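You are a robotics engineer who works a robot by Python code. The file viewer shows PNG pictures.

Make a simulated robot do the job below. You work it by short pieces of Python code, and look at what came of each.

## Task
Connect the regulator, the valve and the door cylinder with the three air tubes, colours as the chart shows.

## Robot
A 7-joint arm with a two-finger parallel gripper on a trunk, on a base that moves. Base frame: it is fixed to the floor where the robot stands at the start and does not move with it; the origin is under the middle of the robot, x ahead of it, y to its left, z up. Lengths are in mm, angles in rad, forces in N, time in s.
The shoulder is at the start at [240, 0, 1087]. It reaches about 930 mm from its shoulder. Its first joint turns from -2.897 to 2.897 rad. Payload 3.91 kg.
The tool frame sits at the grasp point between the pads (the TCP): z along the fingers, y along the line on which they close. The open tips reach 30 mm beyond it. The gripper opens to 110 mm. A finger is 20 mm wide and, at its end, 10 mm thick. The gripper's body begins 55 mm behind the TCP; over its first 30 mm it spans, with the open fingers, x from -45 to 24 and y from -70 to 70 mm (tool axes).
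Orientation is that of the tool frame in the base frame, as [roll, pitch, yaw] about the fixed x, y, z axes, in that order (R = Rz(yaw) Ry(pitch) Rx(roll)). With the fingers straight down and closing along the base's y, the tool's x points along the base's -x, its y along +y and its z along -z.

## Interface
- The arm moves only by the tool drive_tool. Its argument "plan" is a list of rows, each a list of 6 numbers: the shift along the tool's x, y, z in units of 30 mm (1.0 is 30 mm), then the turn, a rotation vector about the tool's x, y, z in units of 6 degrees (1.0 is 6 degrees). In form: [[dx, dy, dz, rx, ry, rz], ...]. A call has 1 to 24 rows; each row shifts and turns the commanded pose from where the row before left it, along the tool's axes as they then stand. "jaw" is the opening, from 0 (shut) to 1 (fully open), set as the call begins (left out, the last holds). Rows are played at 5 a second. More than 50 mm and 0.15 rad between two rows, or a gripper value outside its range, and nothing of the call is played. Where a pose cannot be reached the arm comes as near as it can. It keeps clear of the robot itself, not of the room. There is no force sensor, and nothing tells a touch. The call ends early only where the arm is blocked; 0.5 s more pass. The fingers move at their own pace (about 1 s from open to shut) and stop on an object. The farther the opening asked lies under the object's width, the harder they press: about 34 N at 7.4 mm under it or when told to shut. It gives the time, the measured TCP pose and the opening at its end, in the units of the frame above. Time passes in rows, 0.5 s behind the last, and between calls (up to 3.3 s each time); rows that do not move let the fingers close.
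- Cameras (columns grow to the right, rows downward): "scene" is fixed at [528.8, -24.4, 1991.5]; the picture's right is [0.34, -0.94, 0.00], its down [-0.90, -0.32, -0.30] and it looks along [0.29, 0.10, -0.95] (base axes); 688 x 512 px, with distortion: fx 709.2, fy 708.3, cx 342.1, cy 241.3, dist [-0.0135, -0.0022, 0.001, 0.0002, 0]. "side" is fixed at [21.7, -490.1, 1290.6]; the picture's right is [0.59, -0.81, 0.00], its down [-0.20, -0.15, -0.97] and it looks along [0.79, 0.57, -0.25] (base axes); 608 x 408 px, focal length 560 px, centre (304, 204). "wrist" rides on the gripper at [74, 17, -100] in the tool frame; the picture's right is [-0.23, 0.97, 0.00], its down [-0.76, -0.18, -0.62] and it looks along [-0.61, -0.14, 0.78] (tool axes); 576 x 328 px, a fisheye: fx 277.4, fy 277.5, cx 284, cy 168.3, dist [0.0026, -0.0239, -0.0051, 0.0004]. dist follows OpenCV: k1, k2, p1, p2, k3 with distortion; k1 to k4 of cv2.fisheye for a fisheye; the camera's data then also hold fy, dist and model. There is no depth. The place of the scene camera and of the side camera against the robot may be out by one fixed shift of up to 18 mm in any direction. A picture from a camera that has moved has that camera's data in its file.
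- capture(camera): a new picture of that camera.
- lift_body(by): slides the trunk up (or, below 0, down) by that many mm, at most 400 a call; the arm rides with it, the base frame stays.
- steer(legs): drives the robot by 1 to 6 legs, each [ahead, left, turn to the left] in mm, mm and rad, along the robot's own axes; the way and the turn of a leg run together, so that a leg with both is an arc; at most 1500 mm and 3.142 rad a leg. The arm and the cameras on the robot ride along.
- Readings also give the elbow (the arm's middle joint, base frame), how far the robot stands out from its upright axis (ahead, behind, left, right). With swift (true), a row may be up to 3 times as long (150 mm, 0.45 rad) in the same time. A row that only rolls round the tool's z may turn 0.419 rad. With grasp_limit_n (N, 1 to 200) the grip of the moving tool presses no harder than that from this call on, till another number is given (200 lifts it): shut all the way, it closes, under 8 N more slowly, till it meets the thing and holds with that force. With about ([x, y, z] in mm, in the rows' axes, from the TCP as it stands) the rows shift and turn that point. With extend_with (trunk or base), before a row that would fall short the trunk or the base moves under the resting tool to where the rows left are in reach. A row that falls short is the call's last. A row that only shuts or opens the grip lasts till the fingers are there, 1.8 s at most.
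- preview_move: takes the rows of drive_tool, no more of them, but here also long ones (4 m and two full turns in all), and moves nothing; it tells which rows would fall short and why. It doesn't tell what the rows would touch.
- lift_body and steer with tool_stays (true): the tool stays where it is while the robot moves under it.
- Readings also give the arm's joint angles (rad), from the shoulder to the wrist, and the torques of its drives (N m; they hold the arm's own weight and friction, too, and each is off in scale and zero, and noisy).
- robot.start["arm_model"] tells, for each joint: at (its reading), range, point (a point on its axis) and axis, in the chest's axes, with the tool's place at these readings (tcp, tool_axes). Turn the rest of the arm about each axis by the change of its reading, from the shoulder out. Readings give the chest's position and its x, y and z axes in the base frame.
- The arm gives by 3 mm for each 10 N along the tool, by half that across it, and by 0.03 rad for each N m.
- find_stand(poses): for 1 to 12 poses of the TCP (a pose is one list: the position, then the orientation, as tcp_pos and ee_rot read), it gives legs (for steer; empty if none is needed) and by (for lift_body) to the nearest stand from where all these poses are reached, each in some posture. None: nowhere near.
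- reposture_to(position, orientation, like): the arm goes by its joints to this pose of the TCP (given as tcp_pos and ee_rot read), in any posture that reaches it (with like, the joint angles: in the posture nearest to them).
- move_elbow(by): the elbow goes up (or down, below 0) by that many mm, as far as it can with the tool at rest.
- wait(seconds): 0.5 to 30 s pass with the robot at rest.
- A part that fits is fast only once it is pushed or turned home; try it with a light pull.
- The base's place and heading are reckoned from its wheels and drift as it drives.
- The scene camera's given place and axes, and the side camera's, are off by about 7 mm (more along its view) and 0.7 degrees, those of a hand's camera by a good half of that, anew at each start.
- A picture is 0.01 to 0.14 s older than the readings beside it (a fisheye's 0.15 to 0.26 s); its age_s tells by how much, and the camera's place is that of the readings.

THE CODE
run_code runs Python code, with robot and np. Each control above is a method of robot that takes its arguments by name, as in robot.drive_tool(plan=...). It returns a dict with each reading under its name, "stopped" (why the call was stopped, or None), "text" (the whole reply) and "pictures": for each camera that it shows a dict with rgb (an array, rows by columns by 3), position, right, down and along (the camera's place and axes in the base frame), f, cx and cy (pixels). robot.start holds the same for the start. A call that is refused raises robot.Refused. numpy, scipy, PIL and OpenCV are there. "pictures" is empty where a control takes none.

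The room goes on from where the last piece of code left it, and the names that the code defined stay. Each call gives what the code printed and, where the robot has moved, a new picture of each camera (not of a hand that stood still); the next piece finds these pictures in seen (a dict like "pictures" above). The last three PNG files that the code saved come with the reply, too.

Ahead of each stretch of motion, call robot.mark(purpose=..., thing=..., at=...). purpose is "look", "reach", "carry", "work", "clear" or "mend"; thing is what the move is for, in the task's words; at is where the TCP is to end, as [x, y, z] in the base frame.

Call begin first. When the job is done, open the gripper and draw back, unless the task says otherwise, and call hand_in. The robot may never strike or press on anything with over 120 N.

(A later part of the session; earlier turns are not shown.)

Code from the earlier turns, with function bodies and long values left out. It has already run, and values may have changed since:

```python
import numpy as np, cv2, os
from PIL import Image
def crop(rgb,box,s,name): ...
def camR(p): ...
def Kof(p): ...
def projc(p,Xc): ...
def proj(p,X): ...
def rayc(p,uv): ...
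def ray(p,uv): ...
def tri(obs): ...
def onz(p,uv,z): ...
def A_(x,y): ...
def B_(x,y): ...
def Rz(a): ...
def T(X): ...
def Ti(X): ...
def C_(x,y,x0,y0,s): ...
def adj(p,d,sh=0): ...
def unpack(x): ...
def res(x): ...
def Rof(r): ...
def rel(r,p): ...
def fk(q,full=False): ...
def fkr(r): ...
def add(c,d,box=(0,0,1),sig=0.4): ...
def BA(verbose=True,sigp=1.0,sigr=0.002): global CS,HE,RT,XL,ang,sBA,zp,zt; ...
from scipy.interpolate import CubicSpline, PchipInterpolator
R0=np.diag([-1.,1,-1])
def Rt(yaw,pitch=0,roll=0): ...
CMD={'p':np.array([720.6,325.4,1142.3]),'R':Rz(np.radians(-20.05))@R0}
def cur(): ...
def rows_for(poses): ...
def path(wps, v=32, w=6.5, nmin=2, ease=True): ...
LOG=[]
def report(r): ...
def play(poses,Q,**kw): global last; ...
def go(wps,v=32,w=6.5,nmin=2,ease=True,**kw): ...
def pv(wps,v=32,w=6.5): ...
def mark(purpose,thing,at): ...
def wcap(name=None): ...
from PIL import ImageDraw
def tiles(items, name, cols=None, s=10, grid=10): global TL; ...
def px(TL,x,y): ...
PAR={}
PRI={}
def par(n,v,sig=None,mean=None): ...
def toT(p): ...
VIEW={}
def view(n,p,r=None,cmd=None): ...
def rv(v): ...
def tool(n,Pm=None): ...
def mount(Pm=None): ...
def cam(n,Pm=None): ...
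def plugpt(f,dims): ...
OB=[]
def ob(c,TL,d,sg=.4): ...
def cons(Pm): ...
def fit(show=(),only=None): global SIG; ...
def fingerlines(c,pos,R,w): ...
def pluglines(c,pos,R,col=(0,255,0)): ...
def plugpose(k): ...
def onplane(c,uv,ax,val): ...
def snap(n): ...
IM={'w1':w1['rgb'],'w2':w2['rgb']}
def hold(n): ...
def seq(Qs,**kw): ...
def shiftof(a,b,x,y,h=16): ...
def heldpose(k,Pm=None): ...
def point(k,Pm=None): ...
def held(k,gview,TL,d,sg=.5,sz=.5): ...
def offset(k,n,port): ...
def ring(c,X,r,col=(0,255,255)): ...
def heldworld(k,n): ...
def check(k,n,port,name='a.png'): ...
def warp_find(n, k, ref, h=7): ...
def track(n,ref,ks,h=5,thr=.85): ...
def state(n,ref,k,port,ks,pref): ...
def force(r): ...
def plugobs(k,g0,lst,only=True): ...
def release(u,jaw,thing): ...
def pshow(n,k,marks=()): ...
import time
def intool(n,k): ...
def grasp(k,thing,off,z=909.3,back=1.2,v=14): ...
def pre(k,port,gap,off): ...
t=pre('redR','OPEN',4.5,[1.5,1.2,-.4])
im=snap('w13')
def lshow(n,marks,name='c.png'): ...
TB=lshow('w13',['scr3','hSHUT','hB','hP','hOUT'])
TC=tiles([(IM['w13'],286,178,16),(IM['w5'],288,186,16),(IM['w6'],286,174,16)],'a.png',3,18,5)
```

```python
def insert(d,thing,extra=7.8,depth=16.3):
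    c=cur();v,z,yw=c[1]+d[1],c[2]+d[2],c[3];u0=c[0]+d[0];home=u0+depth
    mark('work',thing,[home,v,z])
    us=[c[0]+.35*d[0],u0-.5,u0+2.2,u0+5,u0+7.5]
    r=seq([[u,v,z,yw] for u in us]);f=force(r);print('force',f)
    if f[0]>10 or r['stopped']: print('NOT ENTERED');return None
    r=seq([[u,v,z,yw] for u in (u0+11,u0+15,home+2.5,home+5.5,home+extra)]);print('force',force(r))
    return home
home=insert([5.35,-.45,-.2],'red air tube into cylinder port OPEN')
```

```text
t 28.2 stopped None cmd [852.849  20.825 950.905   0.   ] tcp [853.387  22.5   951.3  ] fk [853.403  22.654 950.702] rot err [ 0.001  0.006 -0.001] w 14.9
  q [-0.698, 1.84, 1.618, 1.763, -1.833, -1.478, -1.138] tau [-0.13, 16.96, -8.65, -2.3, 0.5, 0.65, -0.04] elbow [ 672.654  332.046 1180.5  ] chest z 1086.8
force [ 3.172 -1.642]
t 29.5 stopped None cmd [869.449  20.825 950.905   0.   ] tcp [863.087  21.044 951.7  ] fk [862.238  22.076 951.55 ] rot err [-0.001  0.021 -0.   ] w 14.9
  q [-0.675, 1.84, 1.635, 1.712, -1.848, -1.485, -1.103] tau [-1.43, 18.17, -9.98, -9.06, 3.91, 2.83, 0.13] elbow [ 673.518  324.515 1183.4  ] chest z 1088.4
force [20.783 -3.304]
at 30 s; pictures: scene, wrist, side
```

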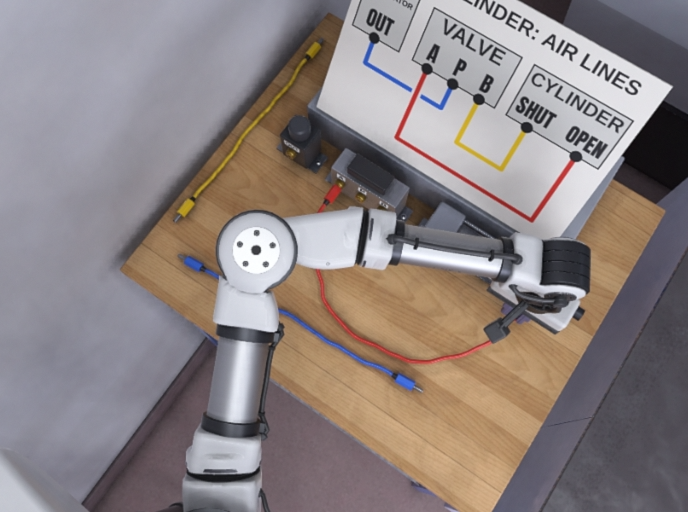

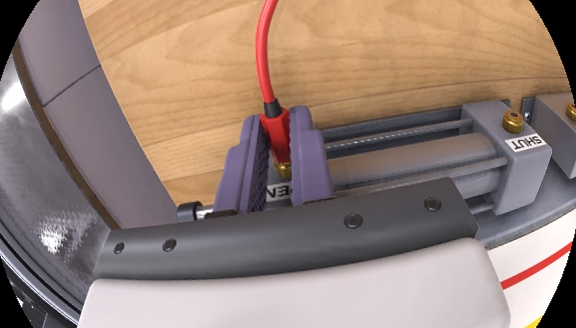

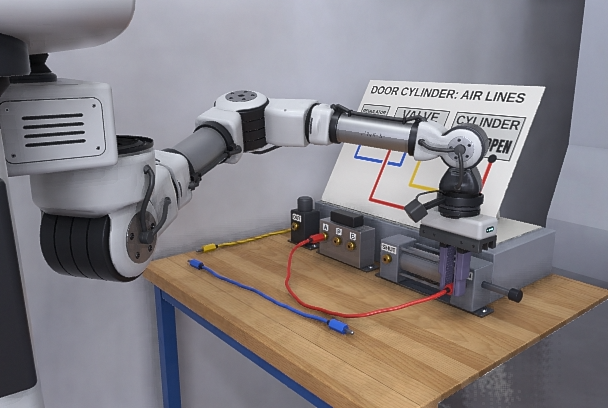

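```python
def seat(n,ref,k,port,ks,pref):
    im=snap(n);track(n,ref,ks)
    print('plug shift',shiftof(IM[pref],im,274,118,12))
    fit(only=['v_'+n]);print('tool-cmd',tool(n)[0]-cur()[:3]);d=offset(k,n,port)
    tiles([(IM[pref],282,150,44),(im,282,150,44),(IM['w9'],282,150,44)],'a.png',3,7)
    OB[:]=[o for o in OB if o[0]!=n];VIEW.pop(n);PAR.pop('v_'+n);PRI.pop('v_'+n)
    return d
seat('w14','w13','redR','OPEN',['hSHUT','hB'],'w13')
```

```text
hSHUT 0.936 [513.785 114.465] [ 0.718 -0.443]
hB 0.273 [573.964 106.385] [1.031 0.435]
plug shift [-0.198 -0.236]
cost 126.6 dof 563
  big sc e2 [ 0.748 -1.57 ]
  big tool ('fing', 1, -1, 68.2) [0.505 0.909]
  big w3 ('yelN', 'f1') [ 0.483 -1.156]
tool-cmd [-5.676  1.28   0.102]
tip [896.026  21.812 926.188] hole [879.061  22.21  926.8  ] hole-tip [-16.965   0.398   0.612] axis yaw/pitch -0.42467128808866206 -1.5709474927130205 fixture yaw [0.016]
at 30 s; pictures: a.png
```

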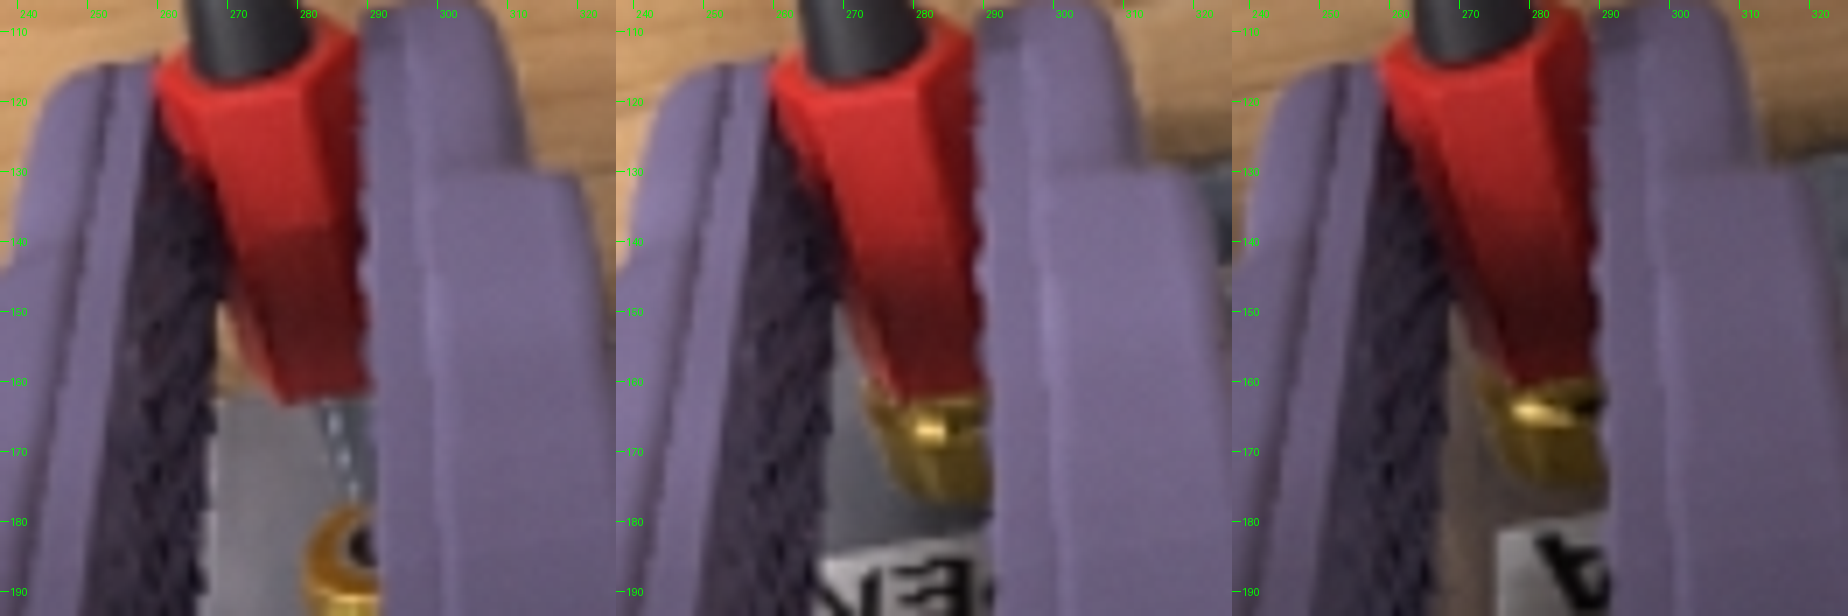

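```python
def tug(home,thing):
    c=cur();mark('work',thing+', light pull',[home-4,c[1],c[2]])
    r=seq([[u,c[1],c[2],c[3]] for u in (home+2.5,home-2,home-4.0)]);print('force',force(r));return r
r=tug(home,'red air tube in cylinder port OPEN')
```

```text
t 30.3 stopped None cmd [857.649  20.825 950.905   0.   ] tcp [862.045  22.629 950.7  ] fk [861.99   20.809 951.113] rot err [ 0.004 -0.001 -0.001] w 14.9
  q [-0.689, 1.843, 1.627, 1.742, -1.829, -1.468, -1.124] tau [0.29, 17.14, -9.0, 0.09, -1.13, -0.49, -0.02] elbow [ 676.156  329.769 1181.3  ] chest z 1088.1
force [-5.376 -0.223]
at 30 s; pictures: scene, wrist, side
```

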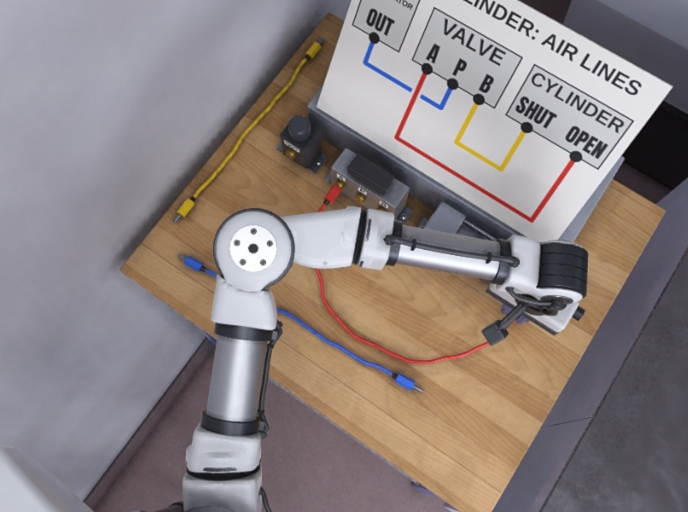

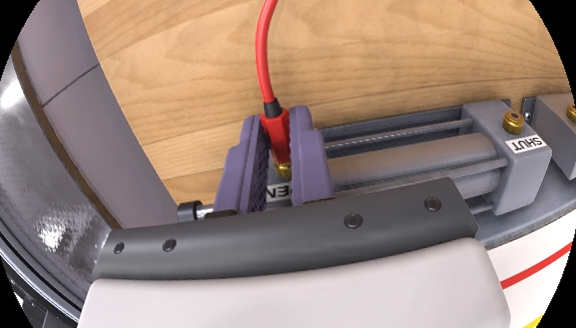

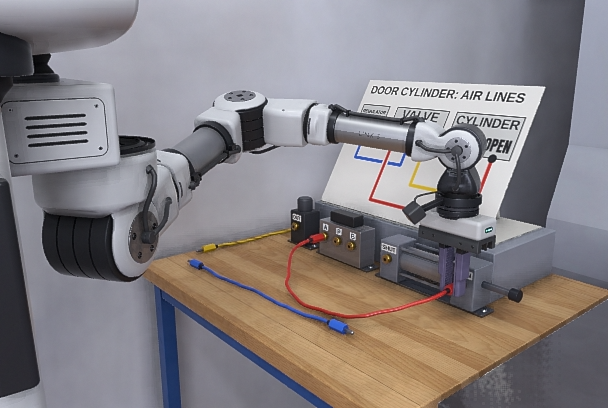

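```python
seat('w15','w13','redR','OPEN',['hSHUT'],'w13')
print('wall',onz(cam('sc'),C_(586,430,60,230,4),0),onz(cam('sc'),C_(65,1122,60,230,4),0),onz(cam('w0'),(316,2),0),onz(cam('w0'),(313,60),0),onz(cam('w0'),C_(603,80,230,140,8),0))
print('table corner',PAR['L_tc'],PAR['G_yelN'])
for c_,r_ in LOG[:4]:
    Rb=Rz(r_['robot x, y, heading'][2]);b=np.r_[r_['robot x, y, heading'][:2],0]
    print(r_['stands out'],'elbow',(np.array(r_['elbow'])-b)@Rb,'tcp',(np.array(r_['tcp_pos'])-b)@Rb)
print('rail',onplane(cam('tool'),(451,177),0,22),onplane(cam('tool'),(107,230),0,22),onplane(cam('tool'),(477,236),0,22),onplane(cam('tool'),(510,310),0,24))
g=PAR['G_yelN'];yw=-168;ty=np.array([np.cos(np.radians(yw+90)),np.sin(np.radians(yw+90))]);tx=np.array([np.cos(np.radians(yw)),np.sin(np.radians(yw))])
tN=g[:2]+28*ty+0.5*tx-[1,1.2];print(tN)
c=cur();wpN=[[857,c[1],980,-3],[800,130,1010,-48],[745,400,1005,-125],[tN[0],tN[1]-8,965,-162],[*tN,940,yw]]
pv(wpN,v=40,w=8.3);pv(wpN+[[*tN,909,yw]],v=40,w=8.3)
```

```text
hSHUT 0.95 [514.378 115.374] [ 0.318 -0.743]
plug shift [-0.274 -0.305]
cost 117.1 dof 563
  big sc e2 [ 0.748 -1.57 ]
  big tool ('fing', 1, -1, 68.2) [0.505 0.909]
  big w3 ('yelN', 'f1') [ 0.483 -1.156]
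tool-cmd [ 4.673  1.05  -0.18 ]
tip [895.132  21.454 926.649] hole [879.061  22.21  926.8  ] hole-tip [-16.071   0.756   0.151] axis yaw/pitch -0.505462372360411 -0.2635352021979838 fixture yaw [0.016]
wall [613.662 621.447   0.   ] [ 61.659 620.418   0.   ] [362.054 604.885   0.   ] [635.849 608.501   0.   ] [1140.675  603.926    0.   ]
table corner [579.334 571.96  878.82 ] [721.505 549.677 179.791]
[724.0, 340.0, 431.0, 340.0] elbow [ 308.413  341.996 1182.2  ] tcp [668.899 366.115 949.5  ]
[726.0, 340.0, 432.0, 340.0] elbow [ 315.2    344.693 1162.1  ] tcp [669.222 366.978 910.1  ]
[726.0, 340.0, 432.0, 340.0] elbow [ 309.838  343.05  1162.5  ] tcp [668.906 366.969 909.9  ]
[734.0, 340.0, 409.0, 340.0] elbow [ 339.852  339.024 1159.   ] tcp [687.086 233.268 948.7  ]
rail [ 22.     56.095 -55.045] [ 22.    -58.313 -54.488] [ 22.     54.181 -75.851] [ 24.     53.587 -96.977]
[725.838 520.984]
23 rows
every row is in reach
24 rows
every row is in reach
at 30 s; pictures: scene, wrist, side, a.png
```

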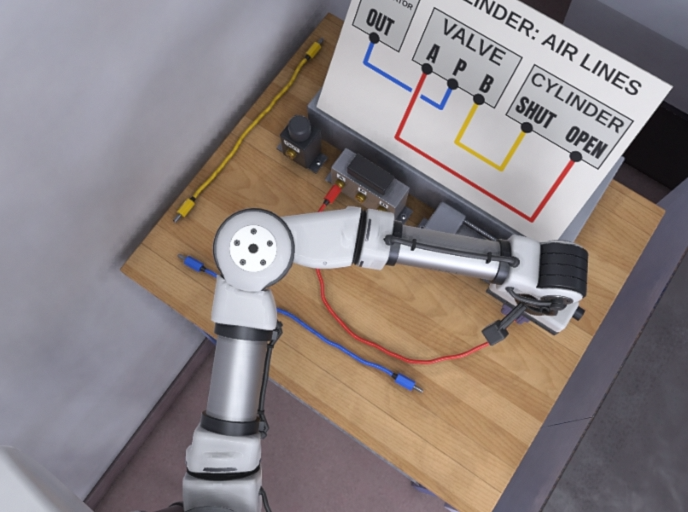

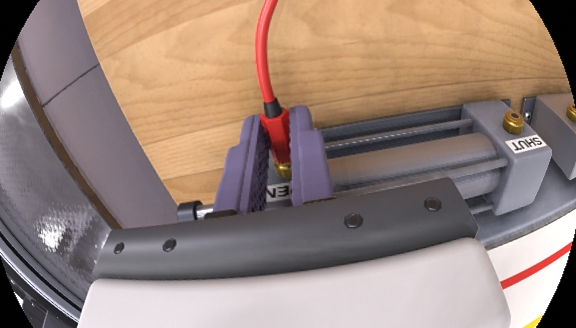

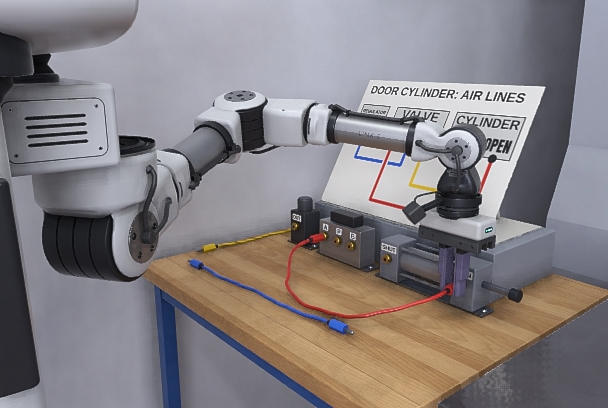

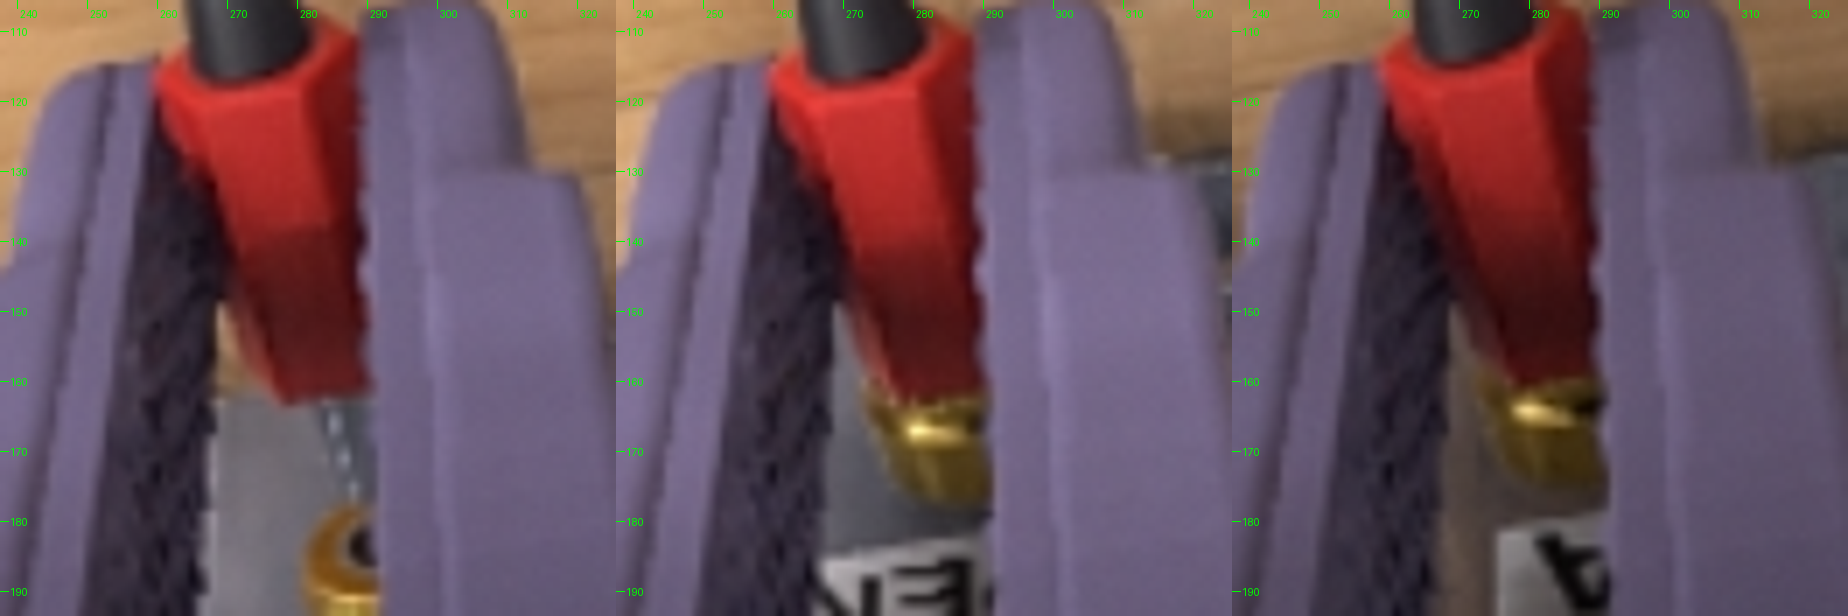

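```python
r=release(home-.5,0.3,'red air tube at cylinder port OPEN')
mark('reach','yellow air tube, near plug',[*tN,909])
if r['gripper_width']>24:
    r=go(wpN,v=40,w=8.3,jaw=0.79);print(r['stands out'])
```

```text
t 31.2 stopped None cmd [861.149  20.825 950.905   0.   ] tcp [861.658  22.526 950.6  ] fk [861.424  22.139 950.46 ] rot err [ 0.004 -0.001 -0.001] w 33.6
  q [-0.689, 1.841, 1.628, 1.74, -1.827, -1.468, -1.122] tau [-0.42, 16.07, -8.08, -2.3, -0.04, -0.05, -0.02] elbow [ 673.155  330.937 1183.2  ] chest z 1088.0
t 36.2 stopped None cmd [ 725.838  520.984  940.    -168.   ] tcp [726.032 523.911 938.5  ] fk [726.289 523.997 938.129] rot err [-0.002 -0.001  0.005] w 86.3
  q [-1.758, 1.602, 1.457, 1.766, -1.625, -1.677, 2.833] tau [0.07, 16.15, -8.54, -0.27, 0.04, 0.02, -0.1] elbow [ 367.174  526.254 1100.9  ] chest z 1088.1
[666.0, 340.0, 451.0, 340.0]
at 36 s; pictures: scene, wrist, side
```

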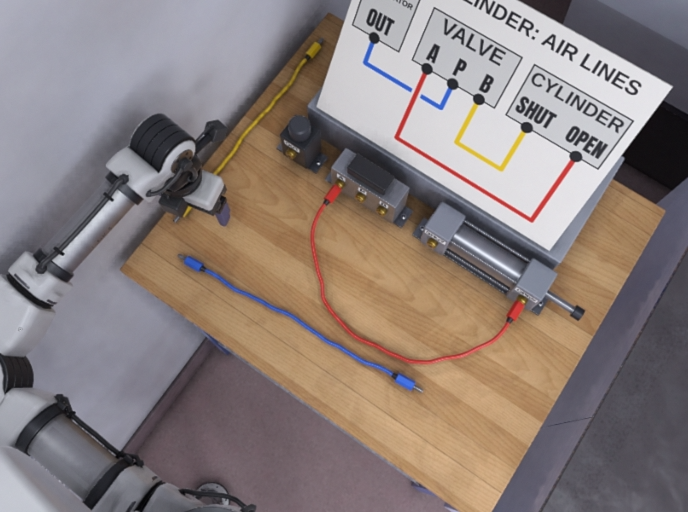

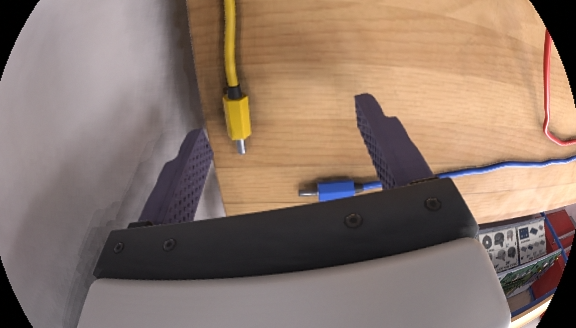

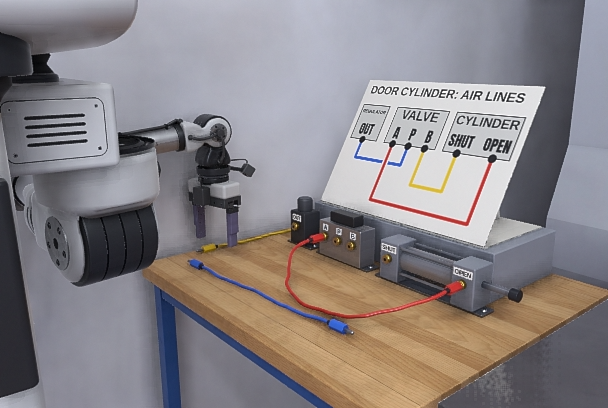

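```python
im=snap('w16');intool('w16','yelN');TA,TB=pshow('w16','yelN')
crop(IM['w16c'],(100,0,600,420),3,'b.png')
```

```text
tool [727.154 524.09  937.99 ] tool-cmd [ 1.316  3.105 -2.01 ] plug in tool [ -0.277 -26.277  52.264] tip clearance [29.115] heading diff 347.7912288954408
at 36 s; pictures: a.png, b.png
```

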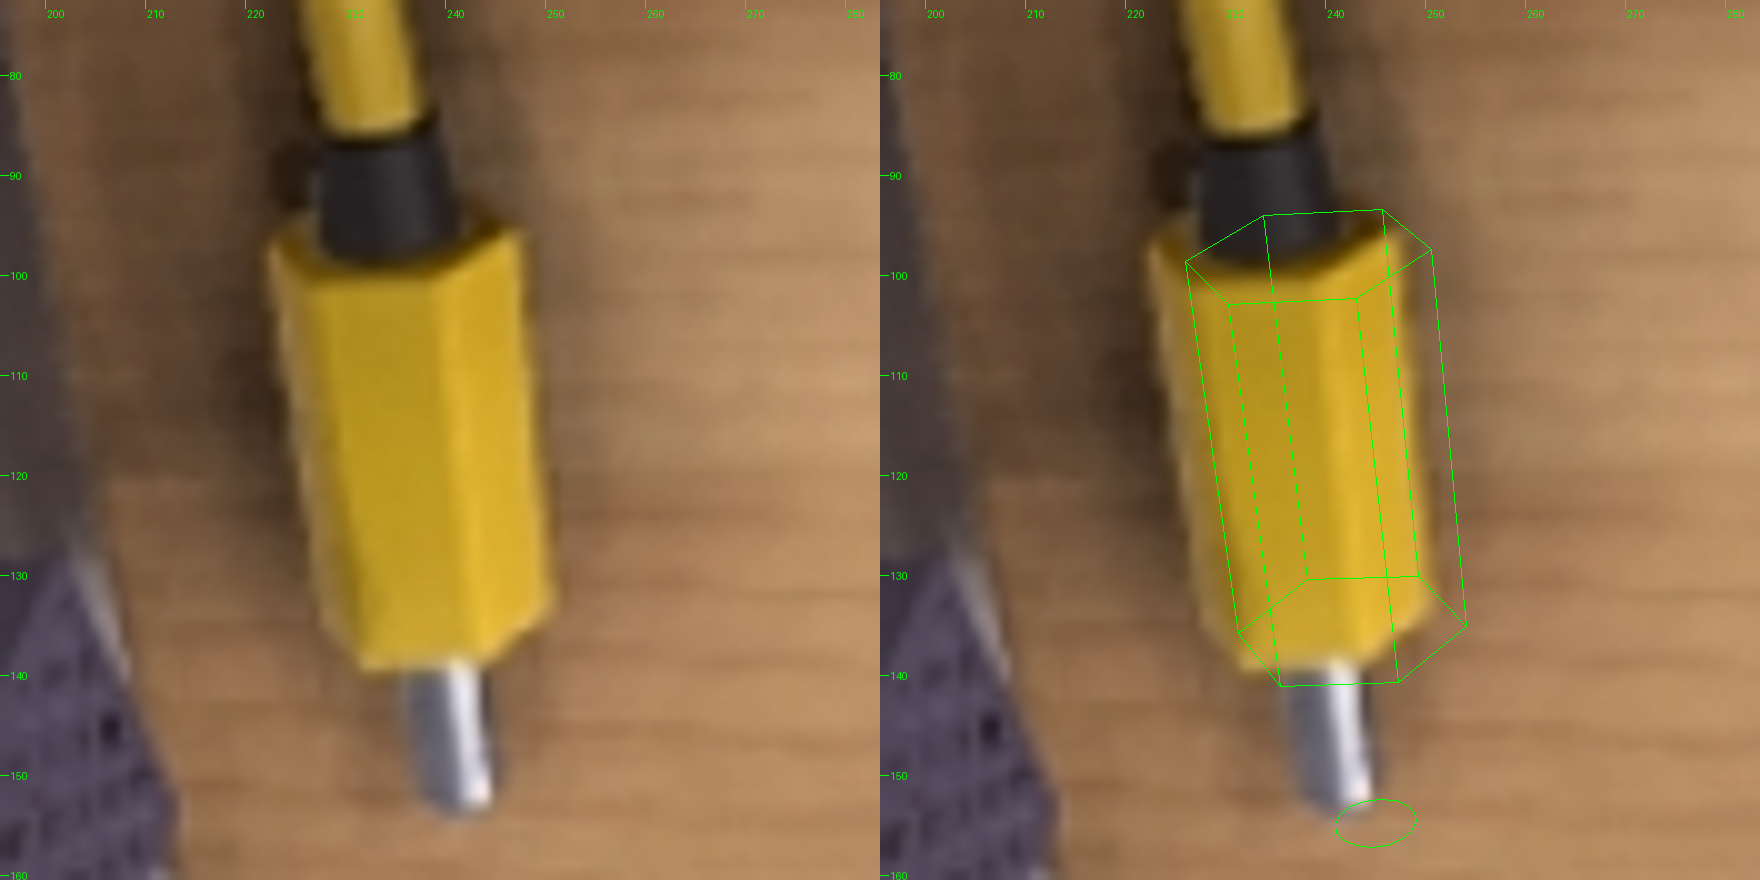

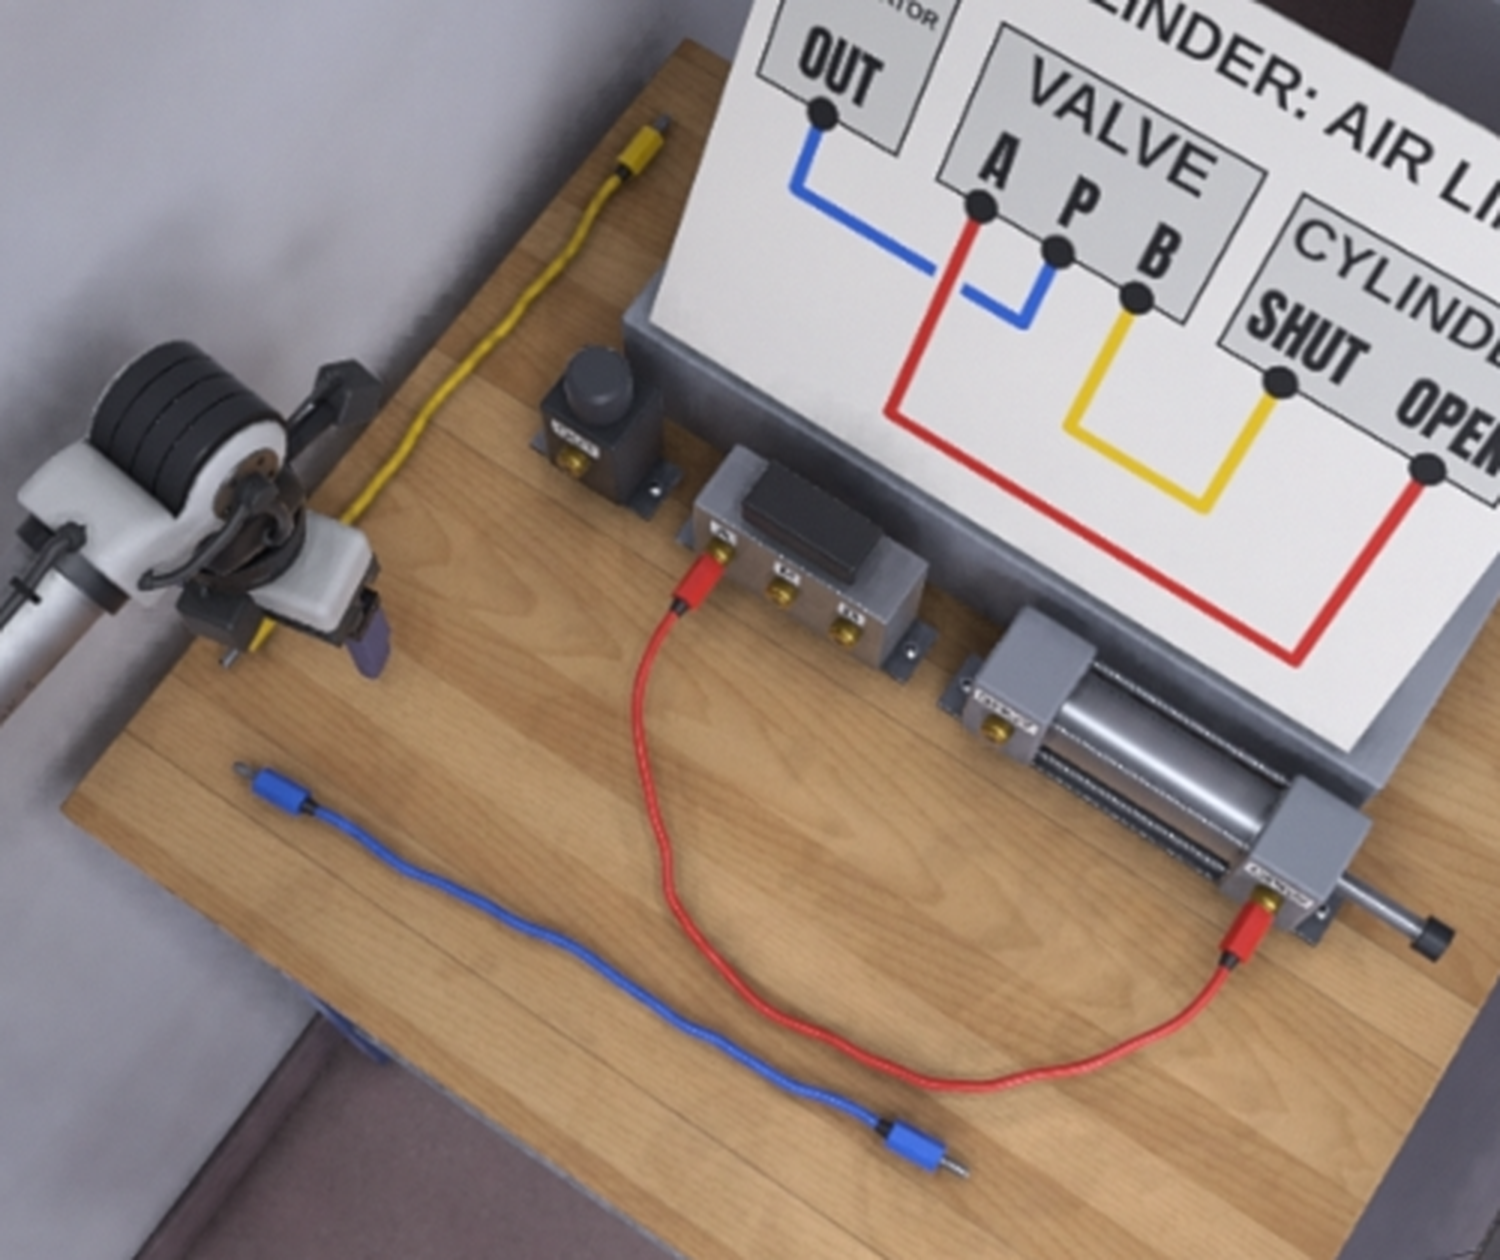

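```python
ob('w16',TA,{('yelN',f):xy for f,xy in dict(r3=(268,240),r2=(311,283),r1=(435,277),r0=(523,231),f0=(555,606),f1=(485,664),f2=(362,672),f3=(325,615),tiptop=(462,819)).items()},.45)
fit(['he','zt','cmdoff','G_yelN','v_w16']);intool('w16','yelN')
print('yelF',onz(cam('sc'),C_(640,148,100,0,3),885.5))
# tube centre lines from the fixed cameras
scp=cam('sc')
redpx=[(680,607),(640,690),(648,790),(670,900),(730,980),(800,1025),(900,1070),(980,1088),(1080,1062),(1180,1020),(1230,962)]
redz=[926,921,907,890,884,882,882,884,898,918,926]
RED=np.array([onz(scp,C_(*p,100,0,3),z) for p,z in zip(redpx,redz)]);print(RED)
sdp=cam('sd');im=Image.fromarray(IM['w16s']).crop((180,200,500,350)).resize((1280,600),Image.BICUBIC);d_=ImageDraw.Draw(im)
for q in proj(sdp,RED): x,y=(q-[180,200]+.5)*4;d_.ellipse([x-3,y-3,x+3,y+3],fill=(0,255,0))
im.save('a.png')
```

```text
cost 118.5 dof 355
  big sc e2 [ 0.754 -1.597]
  big tool ('fing', 1, -1, 68.2) [0.483 0.916]
he [ 2.141  3.811 -6.534 -0.001 -0.003  0.001] +- [0.347 0.23  0.821 0.001 0.002 0.001]
zt [878.423] +- [0.907]
cmdoff [ 1.163  1.454 -0.354] +- [0.327 0.302 0.341]
G_yelN [721.717 550.398 179.86 ] +- [0.387 0.437 0.312]
v_w16 [-0.461 -1.459  0.631 -0.     0.     0.   ] +- [0.411 0.437 0.509 0.002 0.002 0.002]
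tool [726.693 522.631 938.621] tool-cmd [ 0.855  1.646 -1.379] plug in tool [  0.854 -28.29   53.288] tip clearance [30.198] heading diff 347.8598493593031
yelF [1086.263  552.646  885.5  ]
[[847.78  356.165 926.   ]
 [799.261 347.838 921.   ]
 [760.234 315.68  907.   ]
 [721.729 275.102 890.   ]
 [705.692 226.095 884.   ]
 [707.146 183.321 882.   ]
 [716.961 128.236 882.   ]
 [732.061  89.602 884.   ]
 [769.098  55.224 898.   ]
 [810.733  26.042 918.   ]
 [847.911  21.008 926.   ]]
at 36 s; pictures: a.png
```

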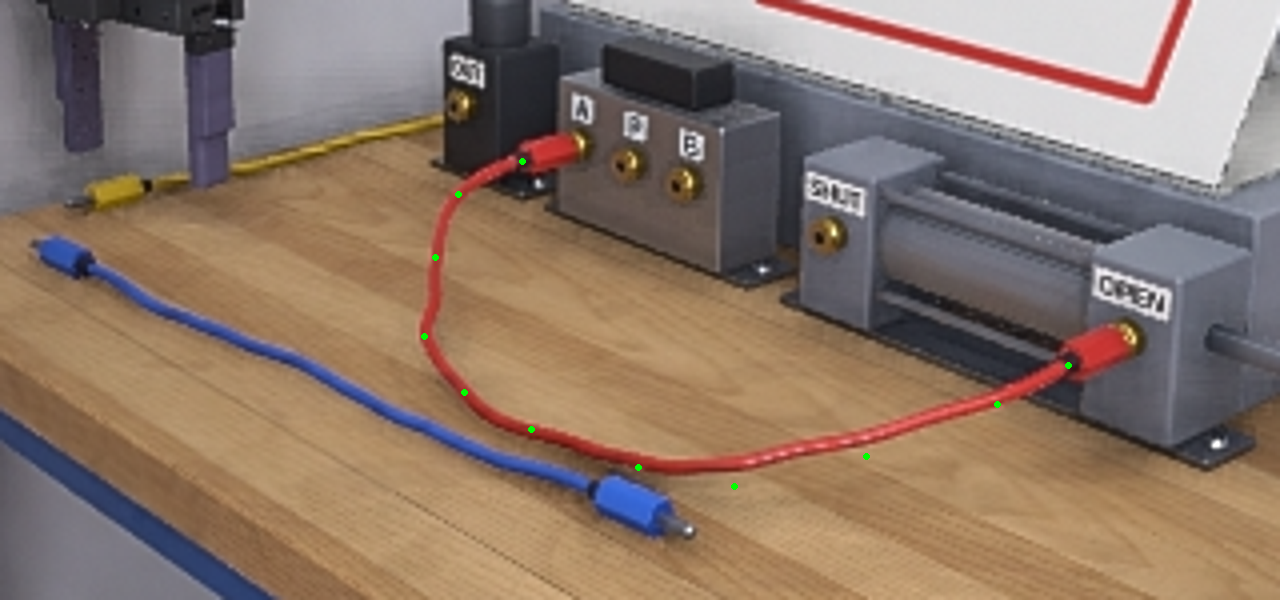

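```python
ZT=878.5
def dense(Pl,n=120):
    s=np.r_[0,np.cumsum(np.linalg.norm(np.diff(Pl,axis=0),axis=1))];return CubicSpline(s,Pl)(np.linspace(0,s[-1],n))
RED[6:10,2]+=[2,12,12,4]
REDd=dense(np.vstack([[879,356.5,926],RED,[879,22,926]]),160)
BLUd=dense(np.array([[651,508,885],[655,455,885],[660,380,882],[672,280,882],[680,130,882],[690,70,885.]]),110)
def simulate(x0,Q,obst,Wp=150,EI=5e5,mu=.7,zoff=24,fixed_tail=None):
    x=x0.copy();n=len(x);l=np.linalg.norm(np.diff(x,axis=0),axis=1).mean();v=np.zeros_like(x);g=9810.;m=np.full(n,l);m[-4:]+=Wp/4
    rad=np.full(n,3.5);rad[-4:-1]=7;kb=np.full(n-2,EI*g/l**3);kb[-3:]*=3;ks=l*1100**2;dt=4e-4;tr=[]
    Tq=np.arange(len(Q))*.2;fq=PchipInterpolator(Tq,Q);N=int((Tq[-1]+.6)/dt);qq=fq(np.minimum(np.arange(N)*dt,Tq[-1]))
    from scipy.spatial import cKDTree;kd=cKDTree(obst)
    for it in range(N):
        q=qq[it];dv=np.array([np.cos(np.radians(q[3])),np.sin(np.radians(q[3])),0]);x[0]=q[:3]-[0,0,zoff]-dv*(21-l);x[1]=x[0]-l*dv;v[:2]=0
        if fixed_tail is not None: x[-len(fixed_tail):]=fixed_tail;v[-len(fixed_tail):]=0
        e=x[1:]-x[:-1];L=np.linalg.norm(e,axis=1)[:,None];t=e/L;f=np.zeros_like(x);fs=ks*(L-l)*t;f[:-1]+=fs;f[1:]-=fs
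        c=kb[:,None]*(x[2:]-2*x[1:-1]+x[:-2]+4e-4*(v[2:]-2*v[1:-1]+v[:-2])*.3);f[2:]-=c;f[1:-1]+=2*c;f[:-2]-=c
        f[:,2]-=m*g
        if it%10==0: ni=kd.query(x)[1]
        d=x-obst[ni];dn=np.linalg.norm(d,axis=1)+1e-6;pen=np.maximum(10-dn,0);f+=(pen*l*300**2/dn)[:,None]*d
        for (a0,a1,b0,b1,h) in((891,935,429,474,960),(955,1150,0,463,968)):
            pp=np.c_[x[:,0]-a0+rad,b1-x[:,1]+rad];ins=(pp>0).all(1)&(x[:,2]<h)&(x[:,0]<a1)&(x[:,1]>b0)
            if ins.any(): k=pp.argmin(1);f[:,0]-=ins*(k==0)*pp[:,0]*l*300**2;f[:,1]+=ins*(k==1)*pp[:,1]*l*300**2
        v+=dt*(f/m[:,None]-6*v)
        on=(x[:,2]+dt*v[:,2]<ZT+rad)&(x[:,0]>579)&(x[:,1]<572)&(x[:,2]>ZT-5)
        jn=np.where(on,(ZT+rad-x[:,2])/dt-v[:,2],0);v[:,2]+=jn;sp=np.linalg.norm(v[:,:2],axis=1)+1e-9;v[:,:2]*=np.maximum(0,1-mu*jn/sp)[:,None]
        x+=dt*v
        if it%1000==0: tr.append(x.copy())
    return tr+[x.copy()]
def plot(trs,name):
    ims=[]
    for tr in trs:
        im=Image.new('RGB',(700,700),'white');d=ImageDraw.Draw(im);f=lambda p:[(620-a[1],1160-a[0]) for a in p]
        d.line(f([[579,572],[1177,572]]),fill='gray');d.line(f([[579,572],[579,-100]]),fill='gray');d.polygon(f([[891,429],[891,474],[935,474],[935,429]]),outline='black');d.line(f([[891,380],[891,0]]),fill='black')
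        d.line(f(REDd),fill='red',width=5);d.line(f(BLUd),fill='blue',width=5)
        for x in tr[:-1]: d.line(f(x),fill=(200,170,0),width=1)
        d.line(f(tr[-1]),fill=(230,150,0),width=5);ims.append(im)
    out=Image.new('RGB',(700*len(ims),700));[out.paste(im,(700*i,0)) for i,im in enumerate(ims)];out.save(name)
def pathfrom(q0,wps,**kw):
    sv=dict(CMD);CMD['p'],CMD['R'],CMD['yaw']=Ti(np.array(q0[:3],float)),Rt(q0[3]),q0[3]
    try: Q=path(wps,**kw)[1]
    finally: CMD.update(sv)
    return np.vstack([q0,Q])
q0=[726,522,909.5,-168]
x0=dense(np.array([[735,524,885.5],[747,526.5,885.5],[830,546,882],[950,550,882],[1060,552,884],[1116,553,885.5]]),33)
cand=[[[700,515,965,-168],[600,480,1040,-162],[545,400,1050,-140],[590,270,1030,-95],[720,185,985,-35],[800,180,955,-5],[840,181,951,0]],
      [[705,515,965,-168],[630,470,1060,-158],[600,380,1080,-130],[650,260,1040,-85],[745,190,985,-32],[805,180,955,-5],[840,181,951,0]]]
trs=[];t0=time.time()
for w_ in cand:
    Q=pathfrom(q0,w_,v=36,w=8)
    tr=simulate(x0,Q,np.vstack([REDd,BLUd]));trs.append(tr);x=tr[-1];print(len(Q),x[-3],np.degrees(np.arctan2(*(x[-1]-x[-4])[1::-1])),x[-1]-x[-4],time.time()-t0)
plot(trs,'a.png')
```

```text
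30 [798.833 482.764 885.527] 64.25217391516864 [15.676 32.502 -0.108] 6.867147922515869
29 [829.32  473.241 885.521] 56.24158539352867 [20.048 29.994 -0.069] 13.341572999954224
at 36 s; pictures: a.png
```

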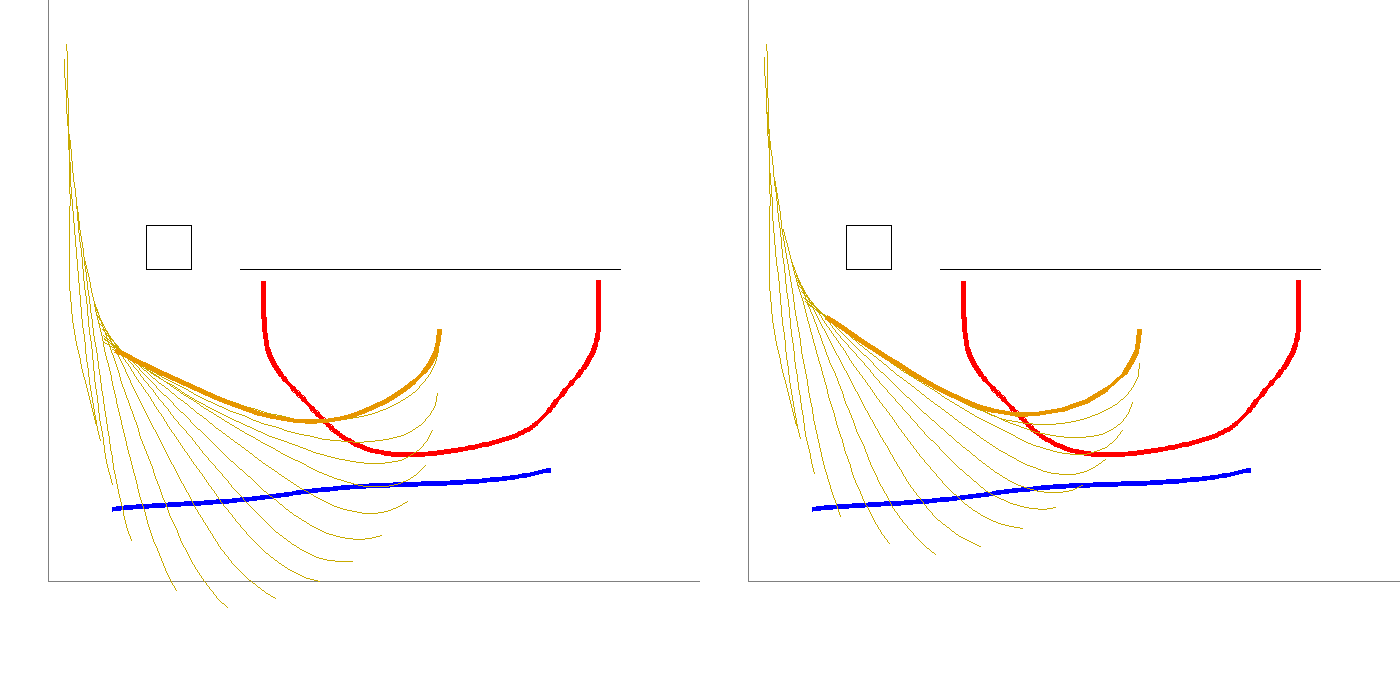

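```python
c=cur();t=c[:2]+[0.6,0.2]
mark('reach','yellow air tube, near plug',[*t,909.9])
r=go([[*t,909.9,-168]],v=14)
r=seq([[*t,909.9,-168]]*2,jaw=0.0)
```

```text
t 37.5 stopped None cmd [ 726.438  521.184  909.9   -168.   ] tcp [729.587 522.994 908.6  ] fk [728.158 522.136 910.084] rot err [-0.    -0.002 -0.001] w 86.4
  q [-1.756, 1.56, 1.494, 1.775, -1.576, -1.649, 2.824] tau [0.59, 15.64, -7.88, 0.07, -0.25, 0.11, -0.09] elbow [ 368.604  526.324 1087.5  ] chest z 1088.1
t 38.8 stopped None cmd [ 726.438  521.184  909.9   -168.   ] tcp [728.524 522.711 909.7  ] fk [727.472 522.492 909.765] rot err [-0.    -0.002 -0.001] w 14.3
  q [-1.758, 1.559, 1.494, 1.777, -1.574, -1.649, 2.824] tau [0.47, 15.18, -7.58, 0.87, -0.29, 0.09, 0.0] elbow [ 367.463  524.778 1085.1  ] chest z 1088.1
at 39 s; pictures: scene, wrist, side
```

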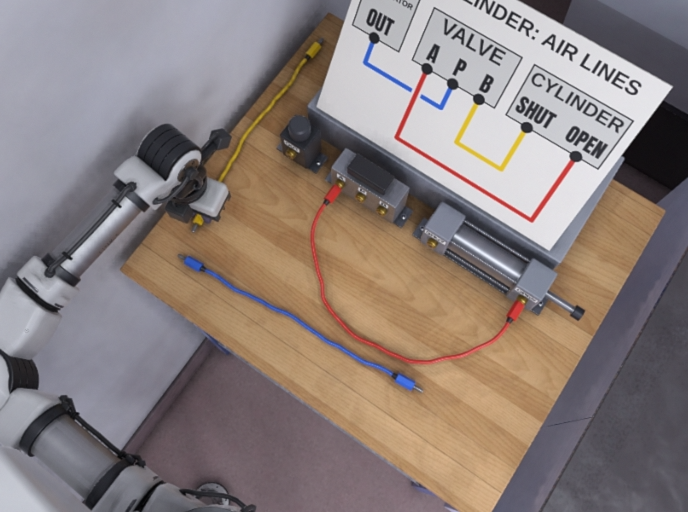

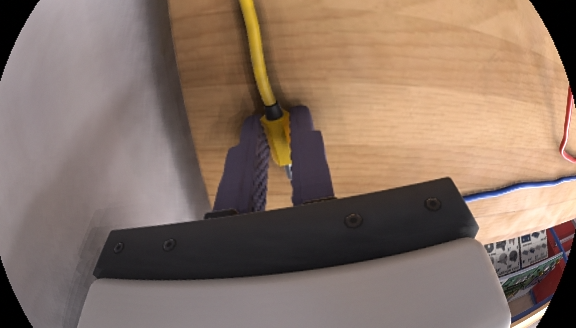

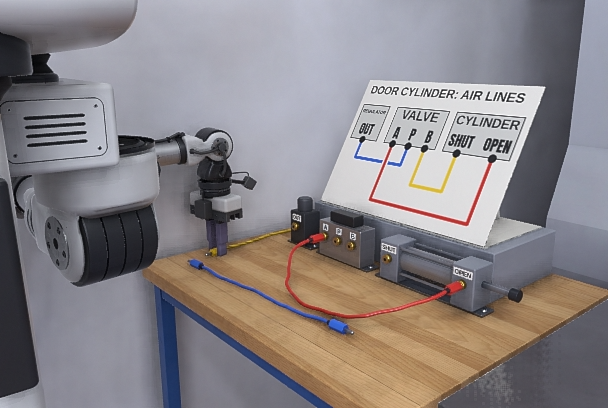

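```python
im=snap('w17');print(tool('w17')[0]-cur()[:3])
TC=tiles([(im,278,136,44),(IM['w13'],278,136,44)],'a.png',2,10)
TB=tiles([(im,*proj(cam('w17'),point(('bluL','c')))[0],44,pluglines(cam('w17'),*plugpose('bluL'))),(IM['w17s'],222,246,44,fingerlines(cam('sd'),*tool('w17'),14))],'b.png',2,10)
pv(cand[0],v=36,w=8)
```

```text
[ 2.073  1.431 -0.043]
29 rows
would fall short: row 6, 7, 8, 9 (row 6: the arm would meet the robot's body; short by 11.0 mm and 0.017 rad; another posture of the arm reaches the last pose; with extend_with the robot looks for a place from which the rows are in reach)
at 39 s; pictures: scene, wrist, side, a.png, b.png
```

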